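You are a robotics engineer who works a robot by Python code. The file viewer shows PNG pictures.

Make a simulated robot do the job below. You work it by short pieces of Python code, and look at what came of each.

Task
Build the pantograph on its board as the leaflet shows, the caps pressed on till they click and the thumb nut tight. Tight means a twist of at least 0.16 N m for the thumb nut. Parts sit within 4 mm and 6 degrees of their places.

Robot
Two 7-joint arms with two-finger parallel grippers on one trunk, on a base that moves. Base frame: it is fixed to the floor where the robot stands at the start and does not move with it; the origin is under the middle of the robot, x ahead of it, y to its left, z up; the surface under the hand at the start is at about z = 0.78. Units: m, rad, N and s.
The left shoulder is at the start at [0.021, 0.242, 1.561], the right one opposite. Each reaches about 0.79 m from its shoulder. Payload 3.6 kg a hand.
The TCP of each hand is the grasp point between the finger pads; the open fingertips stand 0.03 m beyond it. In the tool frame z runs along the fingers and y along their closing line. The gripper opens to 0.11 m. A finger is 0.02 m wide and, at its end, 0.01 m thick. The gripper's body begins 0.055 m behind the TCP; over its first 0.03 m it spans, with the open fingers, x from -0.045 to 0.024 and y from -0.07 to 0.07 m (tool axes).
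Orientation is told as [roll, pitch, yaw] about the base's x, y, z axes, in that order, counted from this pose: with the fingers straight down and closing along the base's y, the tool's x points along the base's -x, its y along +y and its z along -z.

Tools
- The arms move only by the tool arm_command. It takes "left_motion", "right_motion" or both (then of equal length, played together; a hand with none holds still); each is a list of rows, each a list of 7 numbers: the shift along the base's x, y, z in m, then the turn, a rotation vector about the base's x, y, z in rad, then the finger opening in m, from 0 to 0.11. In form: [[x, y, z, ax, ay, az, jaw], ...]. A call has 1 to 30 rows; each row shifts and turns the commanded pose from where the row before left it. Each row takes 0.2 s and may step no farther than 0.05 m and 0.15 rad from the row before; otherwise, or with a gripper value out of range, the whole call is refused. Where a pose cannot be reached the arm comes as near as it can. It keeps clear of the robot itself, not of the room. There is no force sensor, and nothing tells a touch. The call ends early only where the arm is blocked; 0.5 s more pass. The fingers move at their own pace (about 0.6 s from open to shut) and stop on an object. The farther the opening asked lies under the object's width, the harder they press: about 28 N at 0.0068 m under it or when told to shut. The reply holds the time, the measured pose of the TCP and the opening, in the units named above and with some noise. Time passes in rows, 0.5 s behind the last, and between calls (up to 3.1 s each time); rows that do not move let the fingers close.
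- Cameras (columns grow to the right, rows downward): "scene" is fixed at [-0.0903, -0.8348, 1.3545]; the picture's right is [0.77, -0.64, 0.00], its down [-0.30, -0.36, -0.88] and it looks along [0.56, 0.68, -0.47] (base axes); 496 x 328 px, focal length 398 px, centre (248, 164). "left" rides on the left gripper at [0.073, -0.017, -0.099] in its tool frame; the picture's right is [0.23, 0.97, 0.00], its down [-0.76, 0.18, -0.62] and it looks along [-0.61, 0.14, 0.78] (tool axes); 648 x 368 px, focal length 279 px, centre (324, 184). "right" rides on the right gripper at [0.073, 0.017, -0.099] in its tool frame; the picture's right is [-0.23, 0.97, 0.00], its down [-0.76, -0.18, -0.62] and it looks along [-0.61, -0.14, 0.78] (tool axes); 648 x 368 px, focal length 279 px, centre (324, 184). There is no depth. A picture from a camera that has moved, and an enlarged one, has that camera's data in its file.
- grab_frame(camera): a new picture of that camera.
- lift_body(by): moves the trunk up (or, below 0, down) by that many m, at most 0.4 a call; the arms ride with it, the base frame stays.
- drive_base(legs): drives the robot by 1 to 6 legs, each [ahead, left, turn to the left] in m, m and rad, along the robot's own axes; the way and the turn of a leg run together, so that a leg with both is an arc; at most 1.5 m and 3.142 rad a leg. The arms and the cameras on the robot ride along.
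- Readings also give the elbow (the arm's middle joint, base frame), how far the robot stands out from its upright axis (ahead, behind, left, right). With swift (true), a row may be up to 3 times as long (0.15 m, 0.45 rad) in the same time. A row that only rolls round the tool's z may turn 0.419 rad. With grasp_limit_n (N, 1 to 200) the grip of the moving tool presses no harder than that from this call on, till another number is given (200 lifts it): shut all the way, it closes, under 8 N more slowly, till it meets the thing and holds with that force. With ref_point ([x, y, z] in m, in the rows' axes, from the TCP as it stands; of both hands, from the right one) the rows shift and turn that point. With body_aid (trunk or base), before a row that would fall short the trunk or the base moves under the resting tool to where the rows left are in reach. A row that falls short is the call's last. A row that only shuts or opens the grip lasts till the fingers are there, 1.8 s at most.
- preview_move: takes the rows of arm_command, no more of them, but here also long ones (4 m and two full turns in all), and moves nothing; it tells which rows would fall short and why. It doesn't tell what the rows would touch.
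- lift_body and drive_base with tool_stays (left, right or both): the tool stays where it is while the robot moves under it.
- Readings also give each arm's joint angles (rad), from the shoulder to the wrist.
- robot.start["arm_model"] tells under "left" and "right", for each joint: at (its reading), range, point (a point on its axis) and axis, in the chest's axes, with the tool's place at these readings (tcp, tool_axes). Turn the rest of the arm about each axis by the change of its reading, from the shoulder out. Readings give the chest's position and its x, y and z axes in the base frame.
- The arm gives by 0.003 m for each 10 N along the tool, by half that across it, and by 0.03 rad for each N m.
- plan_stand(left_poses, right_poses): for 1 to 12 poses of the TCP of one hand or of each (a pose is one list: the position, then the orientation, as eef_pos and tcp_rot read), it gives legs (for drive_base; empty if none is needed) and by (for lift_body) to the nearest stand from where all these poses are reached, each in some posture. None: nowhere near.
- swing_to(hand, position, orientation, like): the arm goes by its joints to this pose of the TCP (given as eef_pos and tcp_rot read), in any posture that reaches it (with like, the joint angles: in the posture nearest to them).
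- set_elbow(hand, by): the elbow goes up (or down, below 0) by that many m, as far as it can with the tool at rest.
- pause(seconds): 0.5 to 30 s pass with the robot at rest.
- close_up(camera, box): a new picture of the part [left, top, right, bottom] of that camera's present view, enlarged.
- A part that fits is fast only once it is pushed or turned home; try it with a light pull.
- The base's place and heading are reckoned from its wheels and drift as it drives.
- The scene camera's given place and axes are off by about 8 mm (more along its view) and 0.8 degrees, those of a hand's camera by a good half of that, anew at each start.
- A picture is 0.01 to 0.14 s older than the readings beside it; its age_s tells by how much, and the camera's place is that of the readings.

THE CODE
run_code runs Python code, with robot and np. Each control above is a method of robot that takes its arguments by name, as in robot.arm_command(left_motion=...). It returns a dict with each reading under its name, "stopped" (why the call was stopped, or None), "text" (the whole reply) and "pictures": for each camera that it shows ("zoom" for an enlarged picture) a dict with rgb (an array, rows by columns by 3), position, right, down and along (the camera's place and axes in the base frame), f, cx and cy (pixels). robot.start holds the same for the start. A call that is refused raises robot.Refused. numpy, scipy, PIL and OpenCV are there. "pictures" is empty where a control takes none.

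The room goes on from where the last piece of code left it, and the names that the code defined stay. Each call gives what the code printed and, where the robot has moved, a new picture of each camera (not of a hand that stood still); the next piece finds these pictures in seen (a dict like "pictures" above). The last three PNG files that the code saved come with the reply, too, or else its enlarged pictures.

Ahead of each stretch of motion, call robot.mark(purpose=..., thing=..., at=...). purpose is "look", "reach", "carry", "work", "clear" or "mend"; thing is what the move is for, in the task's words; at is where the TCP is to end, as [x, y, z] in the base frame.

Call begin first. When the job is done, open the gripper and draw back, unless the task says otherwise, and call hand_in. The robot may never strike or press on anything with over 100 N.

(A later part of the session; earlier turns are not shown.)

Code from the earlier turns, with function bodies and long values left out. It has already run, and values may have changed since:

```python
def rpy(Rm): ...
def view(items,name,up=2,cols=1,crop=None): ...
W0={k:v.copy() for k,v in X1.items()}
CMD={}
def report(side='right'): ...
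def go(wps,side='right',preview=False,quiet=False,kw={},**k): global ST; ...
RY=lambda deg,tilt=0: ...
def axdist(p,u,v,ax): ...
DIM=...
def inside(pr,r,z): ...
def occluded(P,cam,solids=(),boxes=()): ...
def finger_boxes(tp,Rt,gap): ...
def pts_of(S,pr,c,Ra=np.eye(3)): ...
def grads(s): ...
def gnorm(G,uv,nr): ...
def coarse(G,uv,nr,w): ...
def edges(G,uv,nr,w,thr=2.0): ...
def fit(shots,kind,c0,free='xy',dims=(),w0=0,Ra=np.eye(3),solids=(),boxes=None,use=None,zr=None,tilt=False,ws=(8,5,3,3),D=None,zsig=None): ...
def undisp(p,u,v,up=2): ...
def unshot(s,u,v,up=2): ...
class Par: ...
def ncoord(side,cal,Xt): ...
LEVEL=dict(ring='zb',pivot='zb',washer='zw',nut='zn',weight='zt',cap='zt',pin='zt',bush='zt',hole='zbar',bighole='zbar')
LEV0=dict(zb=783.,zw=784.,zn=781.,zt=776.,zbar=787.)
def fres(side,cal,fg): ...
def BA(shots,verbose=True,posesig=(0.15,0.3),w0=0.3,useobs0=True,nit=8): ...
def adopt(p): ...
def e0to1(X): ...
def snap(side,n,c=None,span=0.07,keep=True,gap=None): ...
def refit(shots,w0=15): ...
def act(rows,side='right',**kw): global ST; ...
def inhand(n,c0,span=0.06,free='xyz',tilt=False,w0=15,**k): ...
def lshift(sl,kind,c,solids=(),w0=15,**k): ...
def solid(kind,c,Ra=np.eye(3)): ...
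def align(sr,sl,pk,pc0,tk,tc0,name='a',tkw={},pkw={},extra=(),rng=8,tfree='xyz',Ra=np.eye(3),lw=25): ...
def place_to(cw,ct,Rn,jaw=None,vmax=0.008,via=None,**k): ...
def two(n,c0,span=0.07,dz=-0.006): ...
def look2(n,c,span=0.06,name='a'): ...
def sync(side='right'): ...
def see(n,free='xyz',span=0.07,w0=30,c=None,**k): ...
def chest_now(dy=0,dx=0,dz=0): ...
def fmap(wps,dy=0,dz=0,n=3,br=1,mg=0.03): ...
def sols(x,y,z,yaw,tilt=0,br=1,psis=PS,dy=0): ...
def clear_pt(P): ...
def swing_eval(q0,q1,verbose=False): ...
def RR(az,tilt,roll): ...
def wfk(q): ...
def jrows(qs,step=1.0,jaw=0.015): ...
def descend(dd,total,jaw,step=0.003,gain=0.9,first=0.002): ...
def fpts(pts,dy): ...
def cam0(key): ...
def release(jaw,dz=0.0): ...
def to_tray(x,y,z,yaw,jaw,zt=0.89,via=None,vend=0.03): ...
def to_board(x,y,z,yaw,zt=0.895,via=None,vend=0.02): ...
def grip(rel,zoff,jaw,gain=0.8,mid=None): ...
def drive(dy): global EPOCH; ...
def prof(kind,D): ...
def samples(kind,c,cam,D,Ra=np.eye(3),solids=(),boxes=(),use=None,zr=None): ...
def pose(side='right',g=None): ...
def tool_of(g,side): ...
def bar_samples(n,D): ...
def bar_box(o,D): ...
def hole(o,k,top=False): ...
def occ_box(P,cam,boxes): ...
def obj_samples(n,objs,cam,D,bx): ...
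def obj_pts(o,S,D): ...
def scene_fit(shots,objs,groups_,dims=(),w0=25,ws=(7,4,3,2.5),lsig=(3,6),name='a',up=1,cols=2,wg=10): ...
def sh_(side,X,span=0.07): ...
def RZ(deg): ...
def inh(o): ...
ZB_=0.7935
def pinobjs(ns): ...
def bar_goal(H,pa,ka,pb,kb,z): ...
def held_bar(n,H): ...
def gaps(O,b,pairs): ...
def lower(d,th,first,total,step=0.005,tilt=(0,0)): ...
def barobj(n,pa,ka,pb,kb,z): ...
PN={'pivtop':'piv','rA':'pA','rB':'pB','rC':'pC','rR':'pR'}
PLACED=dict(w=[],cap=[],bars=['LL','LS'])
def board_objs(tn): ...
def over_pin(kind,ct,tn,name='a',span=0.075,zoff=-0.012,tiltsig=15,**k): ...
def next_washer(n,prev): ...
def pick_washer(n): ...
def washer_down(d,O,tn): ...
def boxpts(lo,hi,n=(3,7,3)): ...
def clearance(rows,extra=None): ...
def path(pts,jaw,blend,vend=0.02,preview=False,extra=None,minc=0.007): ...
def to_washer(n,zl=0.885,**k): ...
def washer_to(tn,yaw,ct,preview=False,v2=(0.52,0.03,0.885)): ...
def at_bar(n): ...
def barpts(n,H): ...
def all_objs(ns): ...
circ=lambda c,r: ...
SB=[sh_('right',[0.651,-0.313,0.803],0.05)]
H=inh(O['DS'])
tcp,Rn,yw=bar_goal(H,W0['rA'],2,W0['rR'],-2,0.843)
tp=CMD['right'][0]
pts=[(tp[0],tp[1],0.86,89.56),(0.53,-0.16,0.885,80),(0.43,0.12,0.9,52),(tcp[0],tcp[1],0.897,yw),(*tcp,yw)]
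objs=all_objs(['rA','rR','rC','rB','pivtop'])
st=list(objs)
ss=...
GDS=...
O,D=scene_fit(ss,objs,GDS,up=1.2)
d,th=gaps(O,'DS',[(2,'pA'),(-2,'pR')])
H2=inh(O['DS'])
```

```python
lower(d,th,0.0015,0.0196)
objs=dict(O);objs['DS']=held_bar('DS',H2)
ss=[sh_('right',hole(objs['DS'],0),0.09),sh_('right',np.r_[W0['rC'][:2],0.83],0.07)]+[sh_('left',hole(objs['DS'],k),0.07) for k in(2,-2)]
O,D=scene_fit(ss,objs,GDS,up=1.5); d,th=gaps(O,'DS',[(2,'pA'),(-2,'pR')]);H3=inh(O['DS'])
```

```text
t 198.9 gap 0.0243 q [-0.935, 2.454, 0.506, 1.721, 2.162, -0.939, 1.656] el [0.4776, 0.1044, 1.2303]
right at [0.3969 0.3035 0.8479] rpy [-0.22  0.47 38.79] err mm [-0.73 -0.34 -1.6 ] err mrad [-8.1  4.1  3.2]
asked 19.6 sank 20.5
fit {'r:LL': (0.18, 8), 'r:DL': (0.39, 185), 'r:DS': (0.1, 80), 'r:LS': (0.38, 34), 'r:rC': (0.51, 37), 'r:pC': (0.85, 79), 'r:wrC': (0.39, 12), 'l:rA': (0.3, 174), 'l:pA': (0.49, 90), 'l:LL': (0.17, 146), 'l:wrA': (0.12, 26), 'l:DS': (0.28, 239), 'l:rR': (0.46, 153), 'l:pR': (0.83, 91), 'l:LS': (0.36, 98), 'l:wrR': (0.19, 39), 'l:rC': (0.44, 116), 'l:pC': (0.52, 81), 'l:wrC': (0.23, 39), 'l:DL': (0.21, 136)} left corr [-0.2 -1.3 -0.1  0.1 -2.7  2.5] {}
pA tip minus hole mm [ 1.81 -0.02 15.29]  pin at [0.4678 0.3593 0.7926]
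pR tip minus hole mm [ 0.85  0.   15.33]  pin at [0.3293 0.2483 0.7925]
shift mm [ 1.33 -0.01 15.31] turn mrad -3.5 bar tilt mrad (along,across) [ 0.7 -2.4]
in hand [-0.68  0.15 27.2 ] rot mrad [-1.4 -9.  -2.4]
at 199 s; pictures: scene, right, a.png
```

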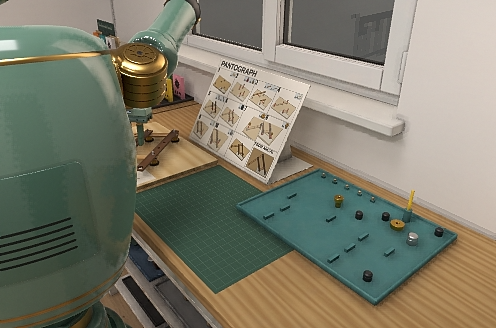

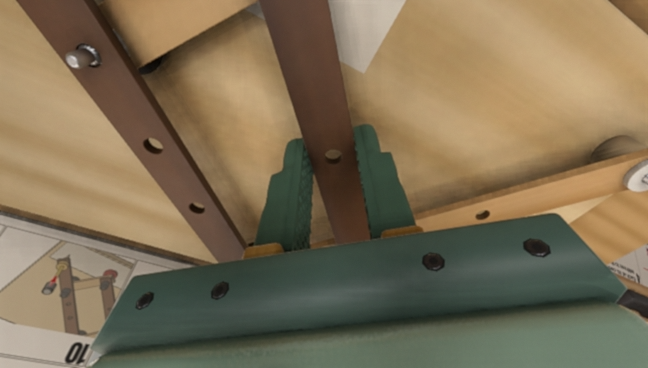

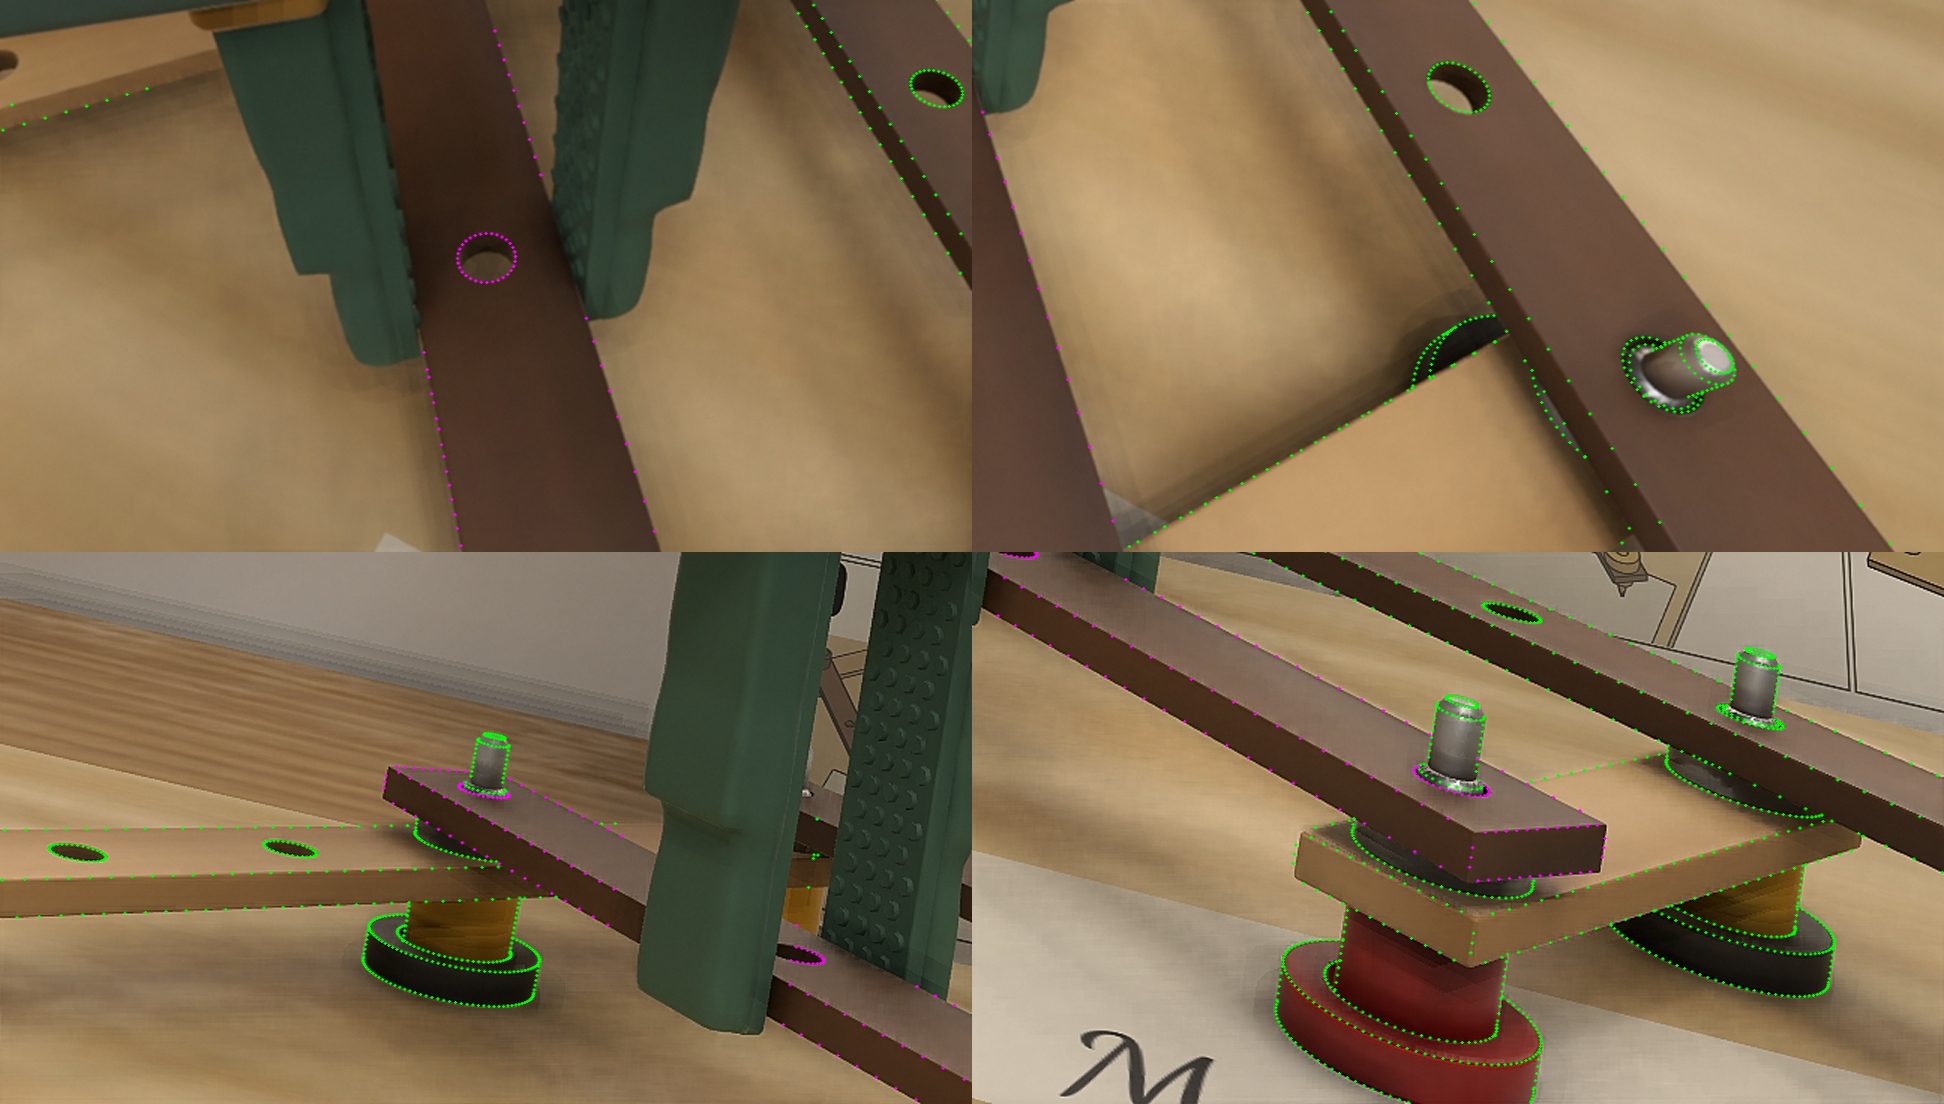

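```python
robot.mark(purpose='clear',thing='short dark bar',at=[0.398,0.304,0.885])
release(0.036);PLACED['bars'].append('DS')
print(LEV0,LEVEL)
def tocap(n,yaw,jaw=0.034,preview=False,via=None,zt=0.885):
    tp=CMD['right'][0];y0=np.degrees(rpy(CMD['right'][1])[2]);c=W0[n];zg=LEV0[LEVEL['cap']]/1000+0.034
    via=via or (0.49,-0.1)
    pts=[(tp[0],tp[1],max(zt,tp[2]+0.024),y0),(via[0],via[1],0.895,y0+(yaw-y0)*0.6),(c[0],c[1],0.872,yaw),(c[0],c[1],zg,yaw)]
    if not preview: robot.mark(purpose='reach',thing='black cap',at=[float(c[0]),float(c[1]),float(zg)])
    return path(pts,jaw,[0.012,0.15,0.025],preview=preview,minc=0.008)
print(tocap('cap2',30,preview=True))
```

```text
t 199.6 gap 0.0363 q [-0.934, 2.456, 0.503, 1.726, 2.152, -0.93, 1.665] el [0.4805, 0.1041, 1.2357]
right at [0.397  0.303  0.8474] rpy [-0.02  0.09 38.68] err mm [-0.64 -0.85 -2.05] err mrad [-1.2  1.   1.3]
{'zb': 793.5, 'zw': 792.8, 'zn': 791.5, 'zt': 786.5, 'zbar': 796.3} {'ring': 'zb', 'pivot': 'zb', 'washer': 'zw', 'nut': 'zn', 'weight': 'zt', 'cap': 'zt', 'pin': 'zt', 'bush': 'zt', 'hole': 'zbar', 'bighole': 'zbar'}
22 rows, clearance {'leaflet': 0.089, 'sill': 0.1, 'pencil': 0.037, 'left': 0.12}
every row is in reach
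at 200 s; pictures: scene, right
```

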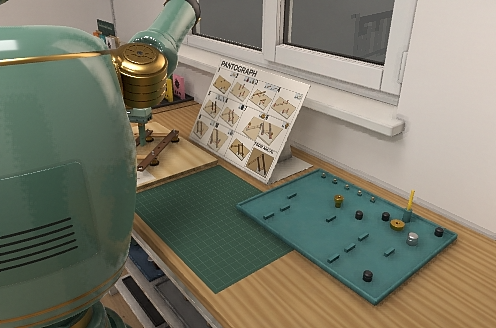

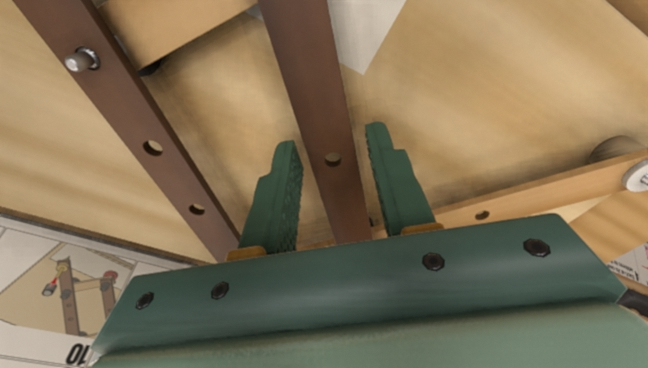

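```python
tocap('cap2',30)
f=see('cap2');view(f['items'],'a',up=2)
```

```text
22 rows, clearance {'leaflet': 0.089, 'sill': 0.1, 'pencil': 0.037, 'left': 0.12}
t 204.4 rows 22 gap 0.0343 q [1.449, 2.426, -2.271, 1.333, 2.4, -0.942, -0.307] el [0.4308, -0.3476, 1.1973] chest [0.0126, -0.0685, 1.152]
right at [ 0.6501 -0.3792  0.8186] rpy [-0.24  0.04 30.15] err mm [ 0.24 -2.54 -1.94] err mrad [-4.  -1.6  2.6]
cap2 [ 0.6503 -0.3776  0.787 ] map err [ 0.42 -0.88  0.53] rel to tcp [  0.18   1.66 -31.53] med 0.56 143
at 204 s; pictures: scene, right, a.png
```

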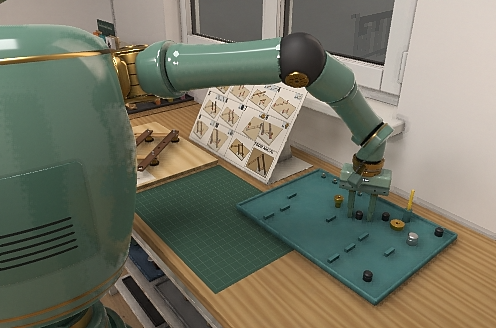

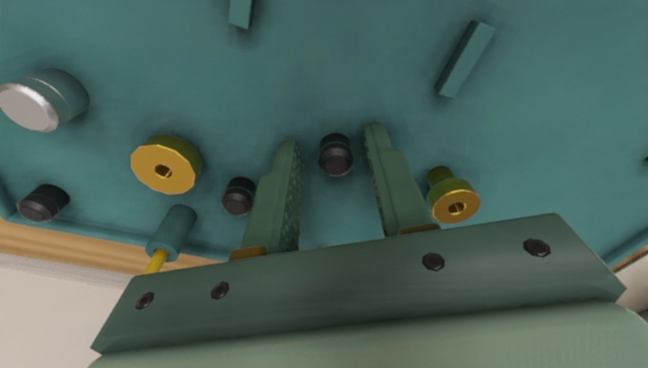

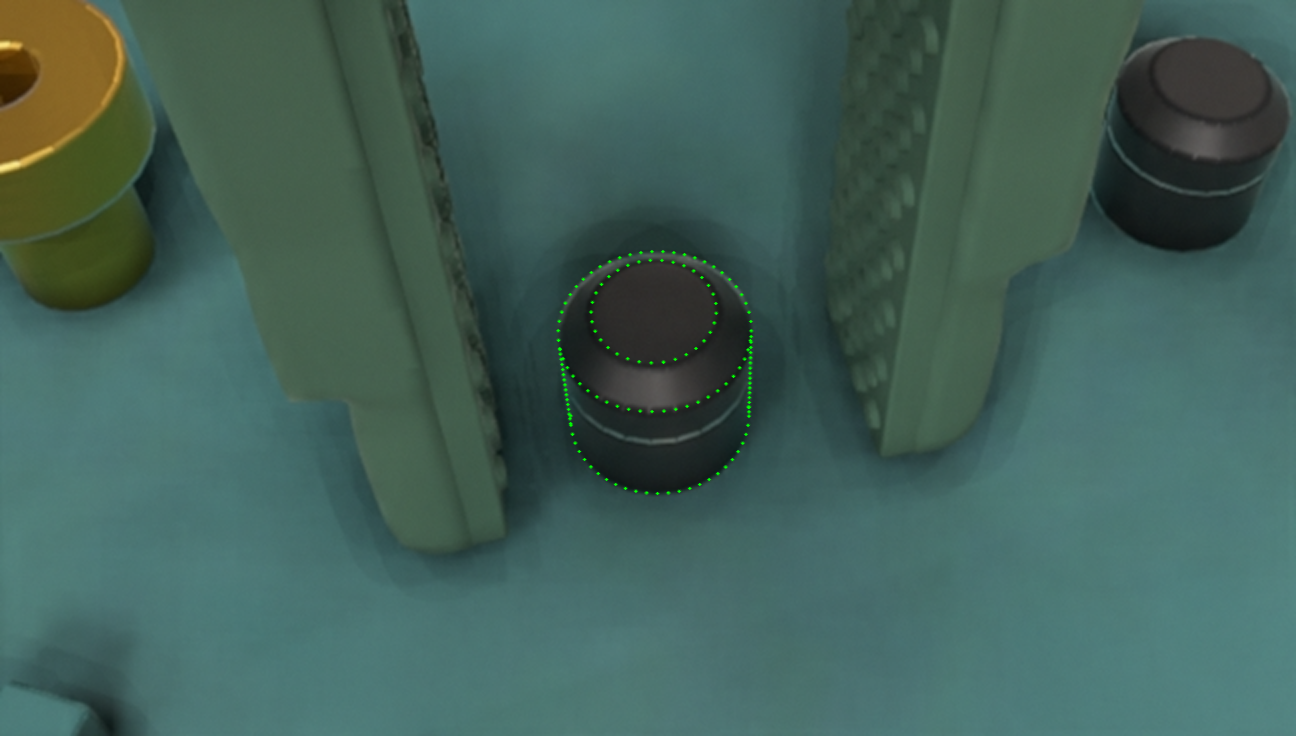

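```python
SB.append(sh_('right',[0.651,-0.313,0.803],0.05))
SN=[sh_('right',[0.681,-0.4615,0.797],0.05)];SWt=[sh_('right',[0.658,-0.5125,0.797],0.05)];SP=[sh_('right',[0.735,-0.456,0.82],0.07)]
view([(SB[-1],[]),(SN[0],[]),(SWt[0],[]),(SP[0],[])],'b',up=1.5,cols=2)
grip(f['rel'],0.034,0.006,gain=0.9)
h=inhand('cap2',f['c']);ct=h['ct']
```

```text
t 205.4 gap 0.0168 q [1.436, 2.424, -2.262, 1.34, 2.402, -0.944, -0.295] el [0.4328, -0.3463, 1.1983]
right at [ 0.6508 -0.3766  0.8221] rpy [-0.38  0.22 29.9 ] err mm [ 0.76 -1.36 -0.61] err mrad [-7.7 -0.  -1.7]
cap2 in hand mm [ 0.64  0.17 34.35] world [ 0.6502 -0.377   0.7878] axis mrad [0. 0.] med 0.46 87
at 205 s; pictures: scene, right, b.png
```

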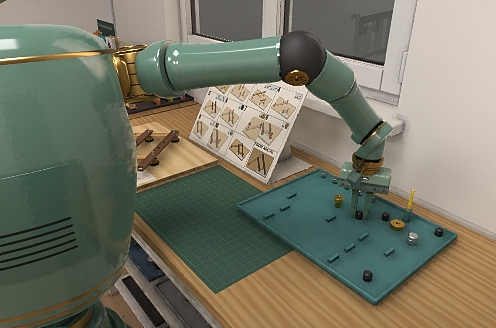

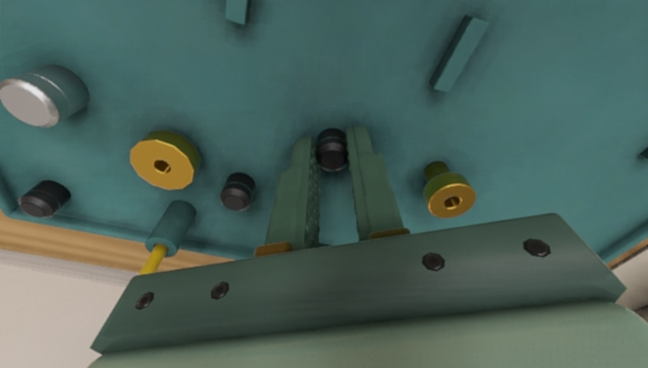

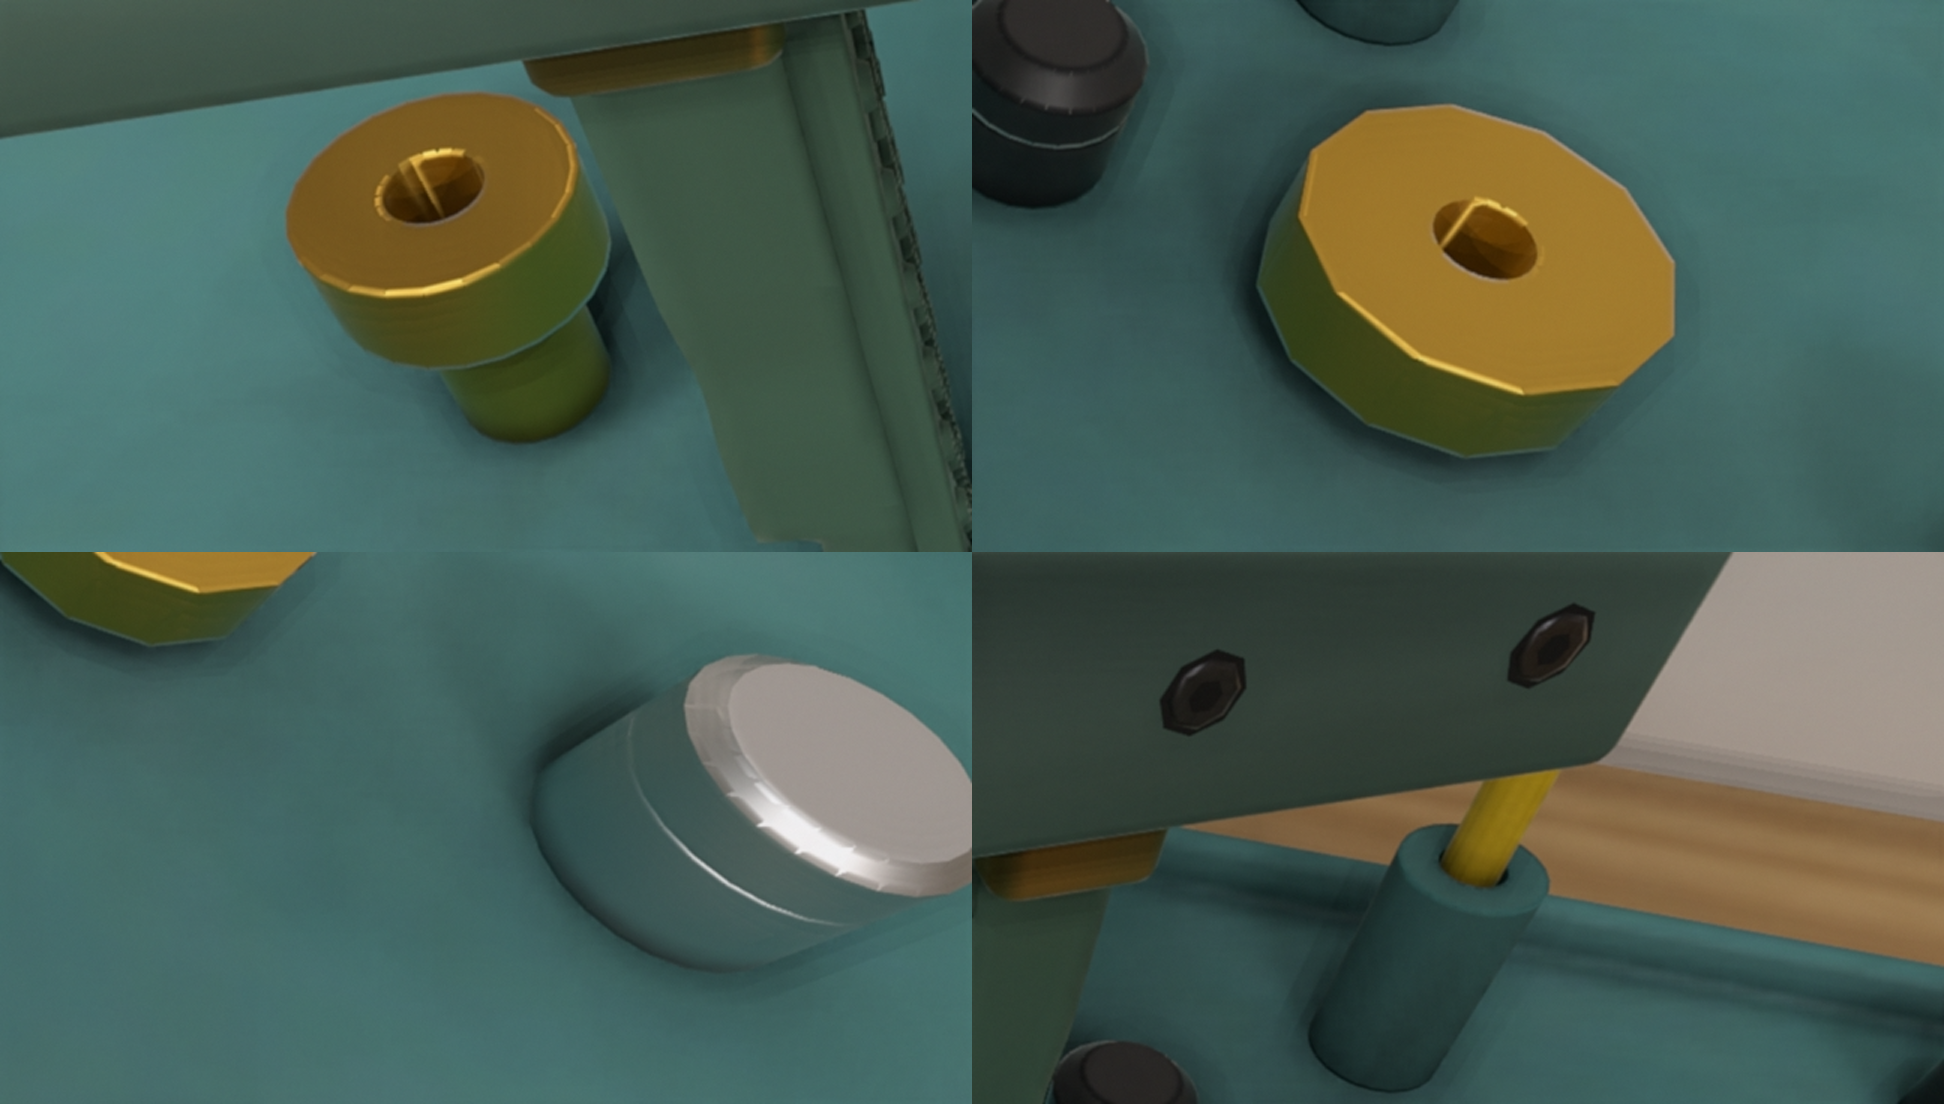

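```python
def topin(tn,ct,yaw,what,zun=0.8415,via=None,preview=False,zl=0.872,zv=0.905):
    tp=CMD['right'][0];y0=np.degrees(rpy(CMD['right'][1])[2]);t=np.r_[W0[tn][:2],zun]-RY(yaw)@ct
    via=via or (0.49,-0.1)
    pts=[(tp[0],tp[1],zl,y0),(via[0],via[1],zv,y0+(yaw-y0)*0.5),(t[0],t[1],t[2]+0.026,yaw),(*t,yaw)]
    if not preview: robot.mark(purpose='carry',thing=what,at=[float(v) for v in t])
    return path(pts,CMD['right'][2],[0.025,0.15,0.015],preview=preview,minc=0.008)
print(topin('rB',ct,30,'black cap',preview=True))
topin('rB',ct,30,'black cap')
d,O=over_pin('cap',ct,'rB')
```

```text
21 rows, clearance {'leaflet': 0.056, 'sill': 0.099, 'pencil': 0.039, 'left': 0.251}
every row is in reach
21 rows, clearance {'leaflet': 0.056, 'sill': 0.099, 'pencil': 0.039, 'left': 0.251}
t 210.1 rows 21 gap 0.0168 q [-0.857, 2.318, 0.353, 1.429, 2.447, -1.052, 1.312] el [0.5087, 0.0631, 1.2342] chest [0.0118, -0.067, 1.1503]
right at [0.5367 0.2999 0.8758] rpy [-0.31  0.18 29.92] err mm [ 0.14 -1.78 -0.07] err mrad [-6.3  0.  -1.3]
fit {'r:rB': (1.52, 5), 'r:pB': (1.01, 12), 'r:LL': (0.14, 30), 'r:DL': (0.36, 43), 'r:part': (0.57, 71), 'l:rB': (0.6, 52), 'l:pB': (0.64, 81), 'l:LL': (0.37, 80), 'l:w': (0.37, 39), 'l:DL': (0.18, 169), 'l:part': (0.46, 80)} left corr [ 1.   0.8  0.6  0.2 -1.2 -0.2] {}
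tip minus part mm [-1.34  1.98 -4.3 ] pin at [0.5353 0.3016 0.7933] in hand [ 0.08 -0.03 34.79] part axis mrad [6. 1.]
at 210 s; pictures: scene, right, a.png
```

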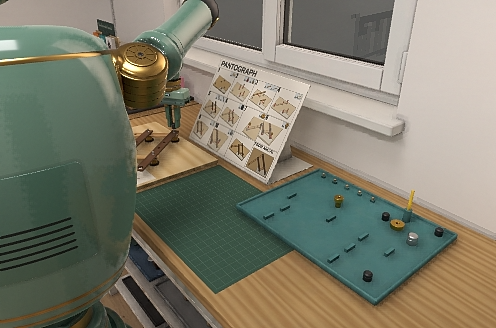

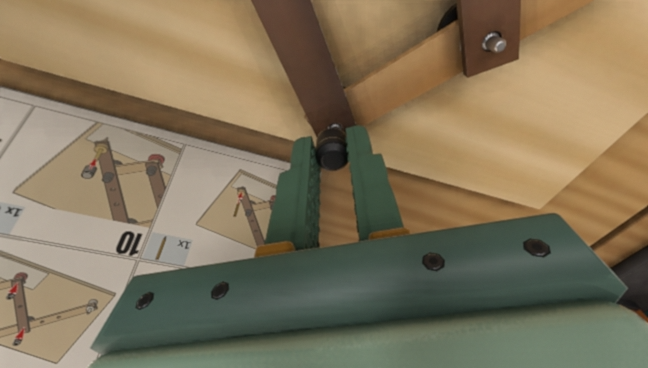

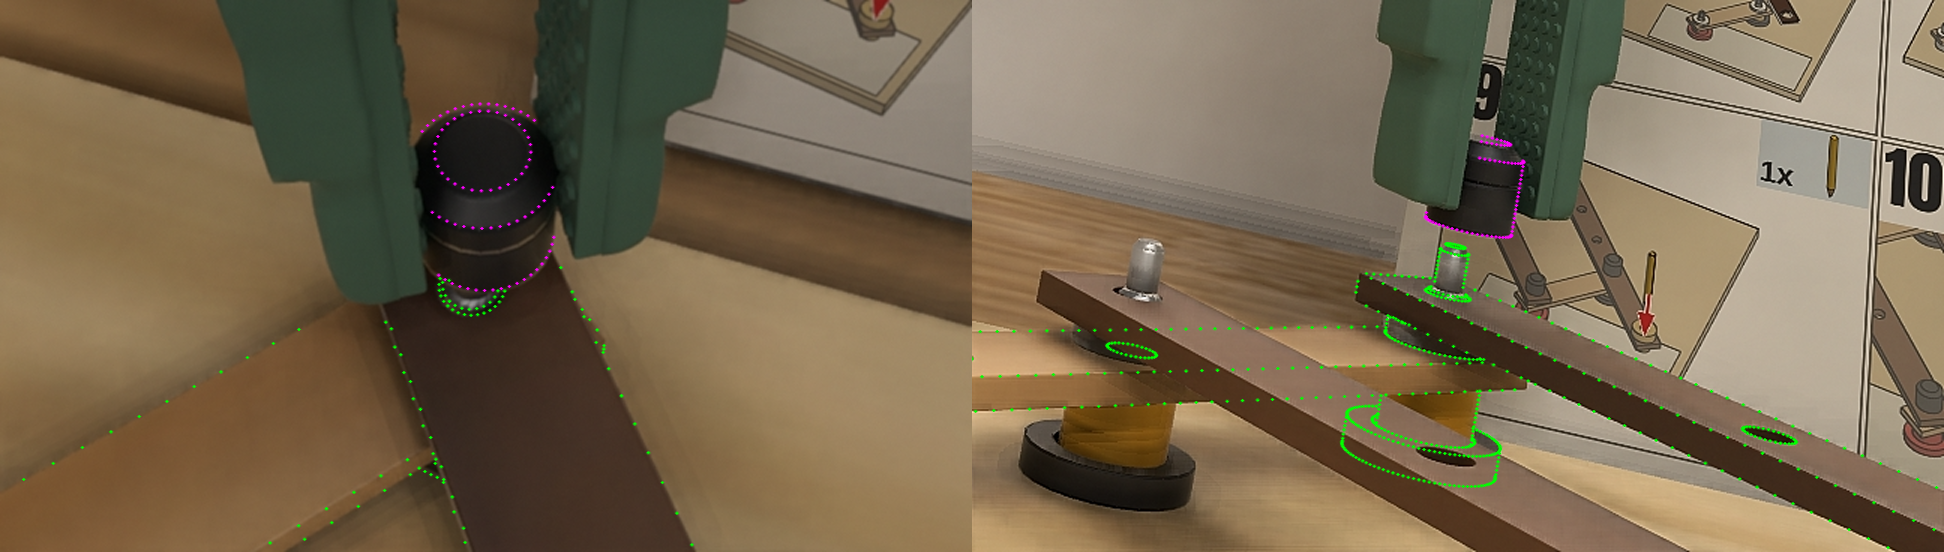

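```python
ZCAP=0.0340
def full_objs():
    o=all_objs(['rA','rR','rC','rB','pivtop'])
    for tn in PLACED['cap']: o['c'+tn]=dict(kind='cap',c=np.r_[W0[tn][:2],ZB_+ZCAP],Ra=np.eye(3))
    return o
def over(kind,ct,tn,name='a',span=0.06,zoff=-0.008,tiltsig=15,lift=0,**k):
    tp,Rt=pose();objs=full_objs();st=list(objs);objs['part']=dict(kind=kind,c=tp+Rt@ct,Ra=np.eye(3),held=True);p=PN[tn]
    ss=[sh_('right',objs['part']['c']+[0,0,zoff],span+0.015),sh_('left',objs['part']['c']+[0,0,zoff],span)]
    g=[(st,[3,3,2,0,0,3])]+[([n],[.6,.6,.2+(lift if n[0]!='r' else 0),0,lift*8*('bar' in objs[n]),4 if 'bar' in objs[n] else 0]) for n in st if n!=p or lift]+[(['part'],[1.5,1.5,1.5,tiltsig,tiltsig,0])]
    O,D=scene_fit(ss,objs,g,name=name,up=1.5,cols=2,lsig=(3,2),**k)
    d=O[p]['c']+[0,0,(DIM['pin_zt'] if p!='piv' else DIM['piv_zt'])/1000]-O['part']['c'];ct2=Rt.T@(O['part']['c']-tp)
    print('tip minus part mm',(d*1000).round(2),'pin at',O[p]['c'],'in hand',(ct2*1000).round(2),'part axis mrad',(O['part']['Ra'][:2,2]*1000).round(0));return d,O,ct2
d,O,ct=over('cap',ct,'rB',name=None)
act([[d[0],d[1],d[2]+0.0012,0,0,0,0.006]])
d,O,ct=over('cap',ct,'rB')
```

```text
fit {'r:LL': (0.14, 29), 'r:DL': (0.6, 41), 'r:pB': (1.0, 12), 'r:part': (0.64, 73), 'l:rA': (0.28, 174), 'l:pA': (0.48, 91), 'l:LL': (0.33, 64), 'l:wrA': (0.2, 26), 'l:DS': (0.19, 162), 'l:DL': (0.18, 167), 'l:rB': (0.21, 23), 'l:pB': (0.54, 81), 'l:wrB': (0.4, 36), 'l:part': (0.37, 79)} left corr [ 1.5  0.7  0.4 -0.2 -1.3  0.1] {}
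tip minus part mm [-1.26  1.99 -4.25] pin at [0.5354 0.3016 0.7933] in hand [ 0.06 -0.06 34.85] part axis mrad [ 6. -1.]
t 210.8 gap 0.0168 q [-0.873, 2.327, 0.358, 1.419, 2.45, -1.045, 1.309] el [0.5062, 0.0669, 1.2313]
right at [0.5367 0.3033 0.8725] rpy [-0.32  0.17 29.92] err mm [ 1.43 -0.36 -0.33] err mrad [-6.4 -0.2 -1.4]
fit {'r:LL': (0.1, 30), 'r:DL': (0.34, 37), 'r:rB': (1.06, 6), 'r:pB': (1.2, 6), 'r:part': (0.82, 76), 'l:rA': (0.3, 174), 'l:pA': (0.43, 89), 'l:LL': (0.22, 81), 'l:wrA': (0.2, 26), 'l:DS': (0.19, 163), 'l:DL': (0.17, 167), 'l:rB': (0.42, 24), 'l:pB': (0.83, 58), 'l:wrB': (0.35, 39), 'l:part': (0.39, 79)} left corr [ 2.   1.7  0.5 -0.2 -1.   0. ] {}
tip minus part mm [-0.39 -0.31 -0.75] pin at [0.5364 0.3025 0.7933] in hand [ 0.08 -0.23 35.02] part axis mrad [7. 6.]
at 211 s; pictures: scene, right, a.png
```

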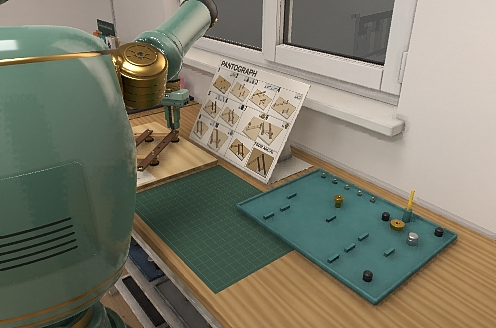

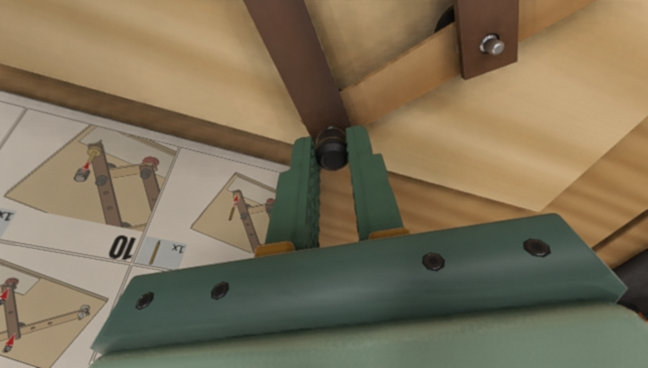

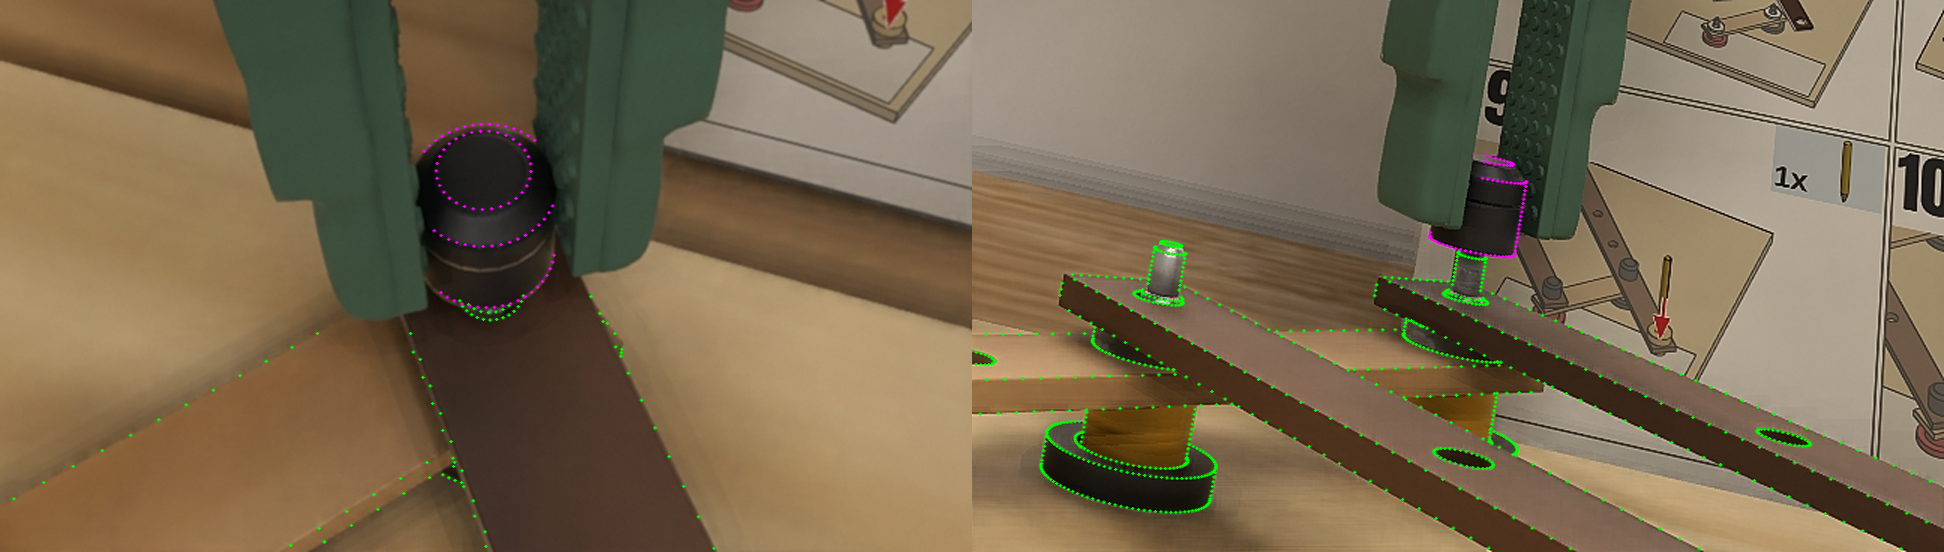

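```python
robot.mark(purpose='work',thing='black cap',at=[0.536,0.302,0.862])
z0=ST['right_eef_pos'][2]
act([[d[0]*0.7,d[1]*0.7,-0.003,0,0,0,0.006]]+[[0,0,-0.003,0,0,0,0.006]]*3)
d,O,ct=over('cap',ct,'rB',zoff=0.0)
```

```text
t 211.9 gap 0.0168 q [-0.908, 2.334, 0.367, 1.403, 2.445, -1.026, 1.302] el [0.5063, 0.0745, 1.2261]
right at [0.5359 0.3023 0.8622] rpy [-0.46  0.13 29.88] err mm [ 0.87 -1.18  1.36] err mrad [-8.1 -2.1 -2.2]
fit {'r:LL': (0.08, 27), 'r:DL': (0.39, 21), 'r:rB': (0.74, 7), 'r:part': (0.69, 79), 'l:rA': (0.29, 174), 'l:pA': (0.56, 88), 'l:LL': (0.24, 73), 'l:wrA': (0.27, 26), 'l:DS': (0.22, 165), 'l:DL': (0.17, 154), 'l:rB': (0.37, 25), 'l:pB': (0.87, 12), 'l:wrB': (0.31, 39), 'l:part': (0.41, 79)} left corr [ 1.6  0.8 -0.3 -0.2 -1.3 -0.3] {}
tip minus part mm [-0.04 -0.17  9.  ] pin at [0.5359 0.3016 0.7925] in hand [ 0.09 -0.15 35.23] part axis mrad [9. 5.]
at 212 s; pictures: scene, right, a.png
```

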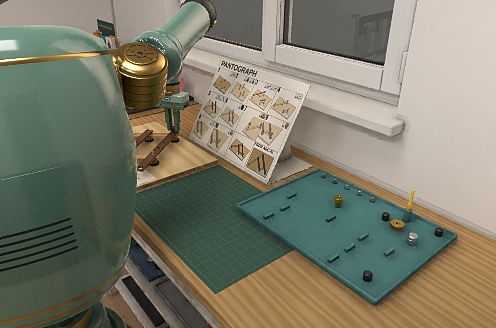

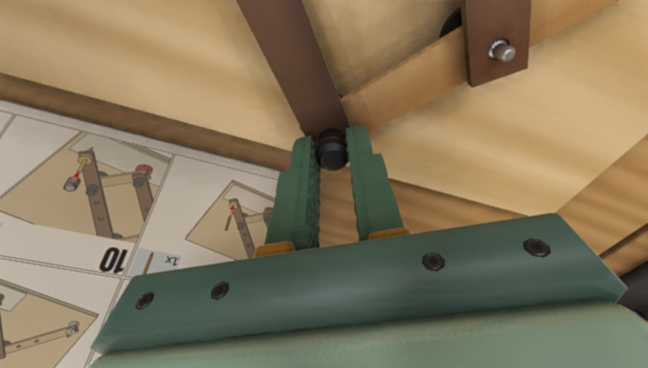

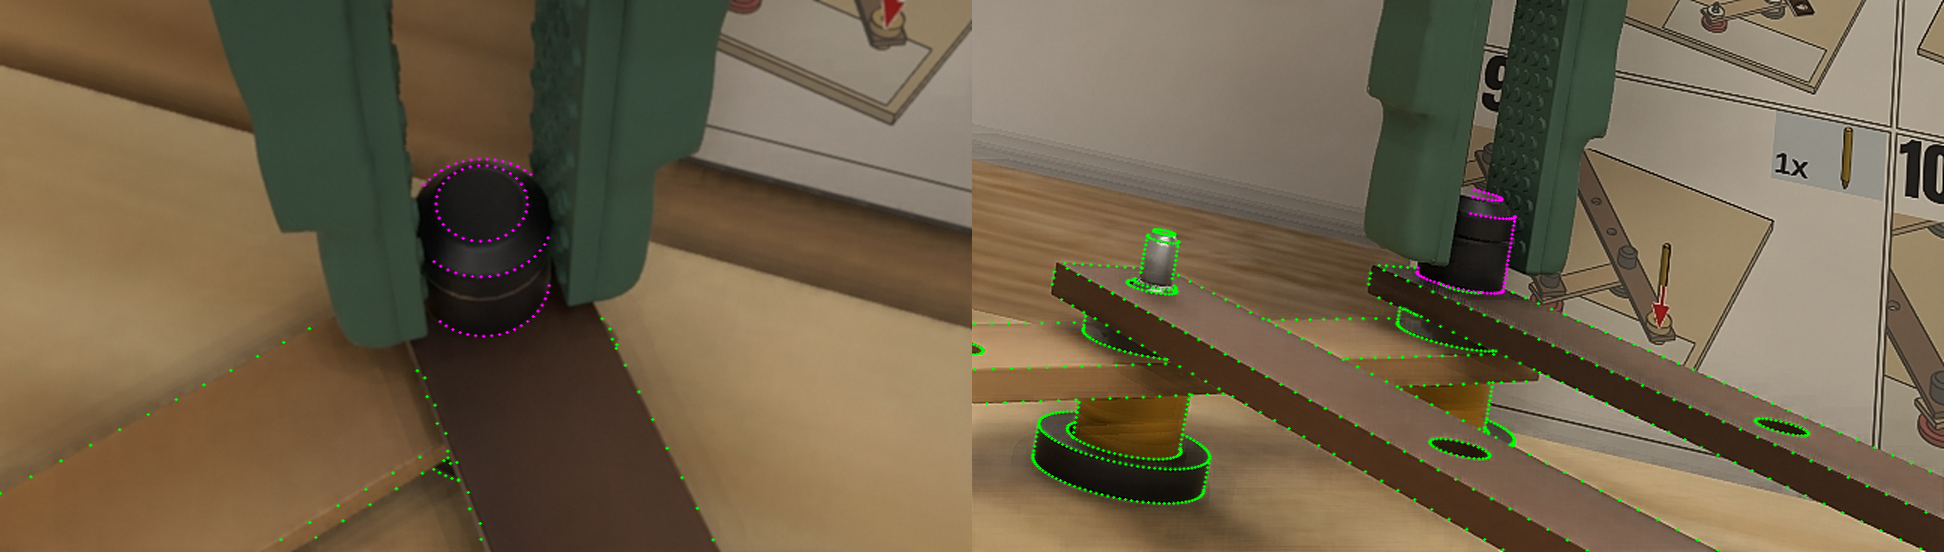

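```python
def lz(tn,z=0.822,span=0.06): return sh_('left',np.r_[W0[tn][:2],z],span)
A0=lz('rB')
act([[0,0,-0.003,0,0,0,0.006]]*2+[[0,0,0,0,0,0,0.006]])
d,O,ct=over('cap',ct,'rB',zoff=0.0,name=None)
A1=lz('rB');view([(A0,[]),(A1,[])],'a',up=1.5,cols=2)
```

```text
t 212.6 gap 0.0168 q [-0.915, 2.335, 0.37, 1.395, 2.445, -1.025, 1.299] el [0.507, 0.0777, 1.2273]
right at [0.5361 0.3024 0.8614] rpy [-0.3  -0.07 29.88] err mm [ 1.13 -1.04  6.64] err mrad [-3.9 -3.6 -2.1]
fit {'r:LL': (0.12, 28), 'r:DL': (0.33, 21), 'r:rB': (0.71, 7), 'r:part': (0.83, 79), 'l:rA': (0.29, 174), 'l:pA': (0.59, 87), 'l:LL': (0.28, 73), 'l:wrA': (0.29, 26), 'l:DS': (0.23, 173), 'l:DL': (0.14, 156), 'l:rB': (0.71, 26), 'l:pB': (1.56, 12), 'l:wrB': (0.28, 39), 'l:part': (0.42, 78)} left corr [ 0.9 -0.6 -1.3 -0.1 -1.  -0.8] {}
tip minus part mm [-0.1  -0.89  9.13] pin at [0.536  0.3011 0.7923] in hand [ 0.25 -0.17 34.88] part axis mrad [10. 13.]
at 213 s; pictures: scene, a.png
```

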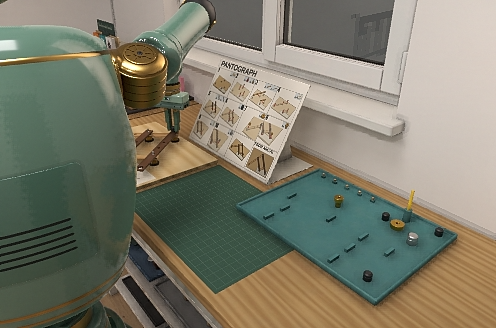

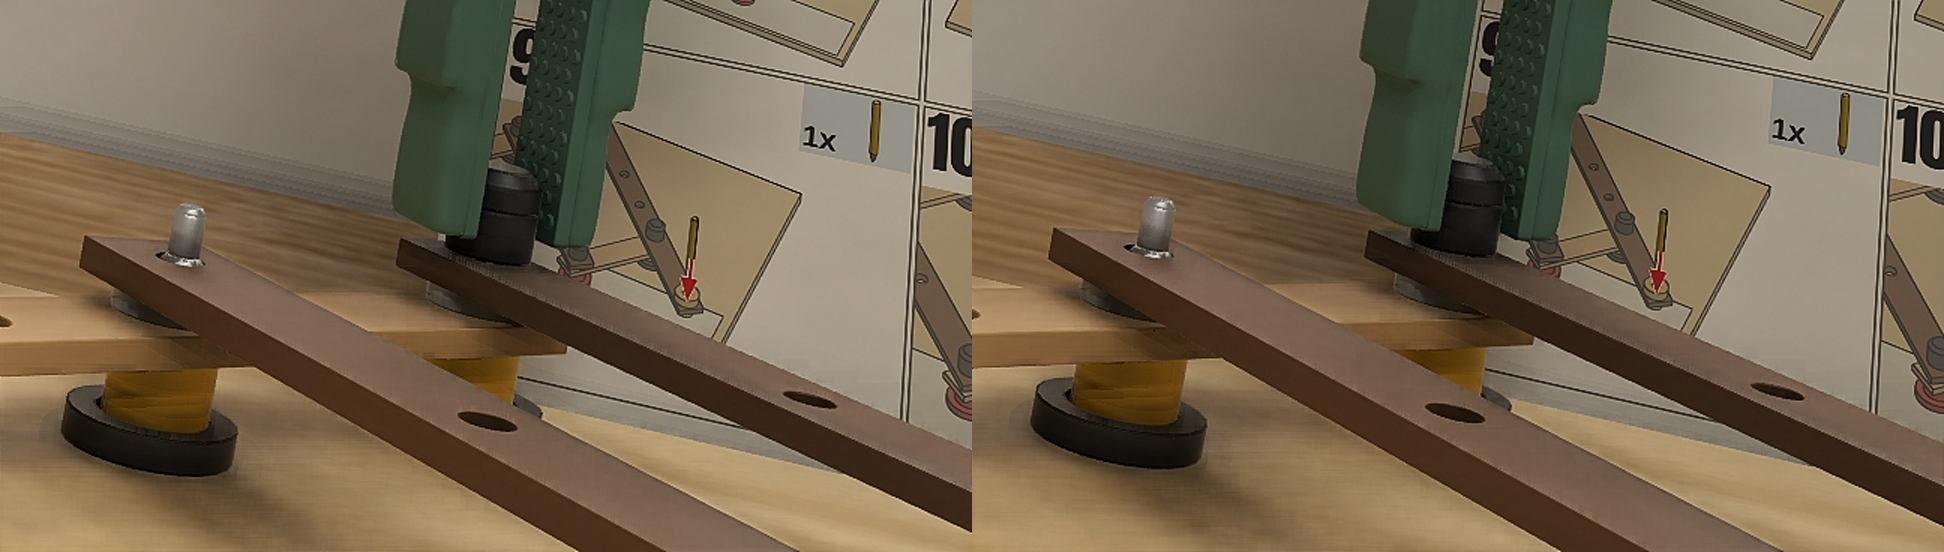

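```python
act([[0,0,0.005,0,0,0,0.006],[0,0,0.0035,0,0,0,0.006],[0,0,0.002,0,0,0,0.006]])
A2=lz('rB');view([(A1,[]),(A2,[])],'b',up=1.5,cols=2)
d,O,ct=over('cap',ct,'rB',zoff=0.0,lift=1.5)
for n in O: print(n,O[n]['c'])
```

```text
t 213.6 gap 0.0168 q [-0.895, 2.33, 0.363, 1.408, 2.445, -1.03, 1.306] el [0.5045, 0.0745, 1.2263]
right at [0.5359 0.3038 0.8652] rpy [-0.41  0.14 29.95] err mm [ 0.84  0.36 -0.11] err mrad [-7.4 -1.4 -0.8]
fit {'r:LL': (0.14, 28), 'r:DL': (0.4, 22), 'r:rB': (0.32, 9), 'r:part': (0.71, 82), 'l:rA': (0.27, 174), 'l:pA': (0.53, 90), 'l:LL': (0.39, 76), 'l:wrA': (0.29, 26), 'l:DS': (0.22, 170), 'l:DL': (0.32, 153), 'l:rB': (0.33, 14), 'l:pB': (0.35, 19), 'l:wrB': (0.35, 39), 'l:part': (0.41, 80)} left corr [ 1.1  0.2 -0.  -1.3  0.3 -0.3] {}
tip minus part mm [-0.03 -0.61  6.94] pin at [0.5358 0.3027 0.7937] in hand [ 0.17 -0.21 35.04] part axis mrad [ 5. 16.]
rA [0.4686 0.36   0.7931]
pA [0.4688 0.3596 0.7931]
LL [0.435  0.3887 0.8125]
wrA [0.4689 0.3597 0.8184]
DS [0.3997 0.3046 0.8221]
rR [0.3305 0.2489 0.7932]
pR [0.3305 0.2489 0.7932]
LS [0.3639 0.2201 0.8111]
wrR [0.3305 0.2489 0.8168]
rC [0.3973 0.1912 0.7932]
pC [0.3973 0.1912 0.7932]
wrC [0.3973 0.1912 0.8168]
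DL [0.4321 0.2192 0.8221]
rB [0.536  0.3023 0.7931]
pB [0.5358 0.3027 0.7937]
wrB [0.5359 0.3025 0.8192]
piv [0.3347 0.4753 0.7932]
wpivtop [0.3347 0.4753 0.8168]
part [0.5359 0.3033 0.8301]
at 214 s; pictures: scene, b.png, a.png
```

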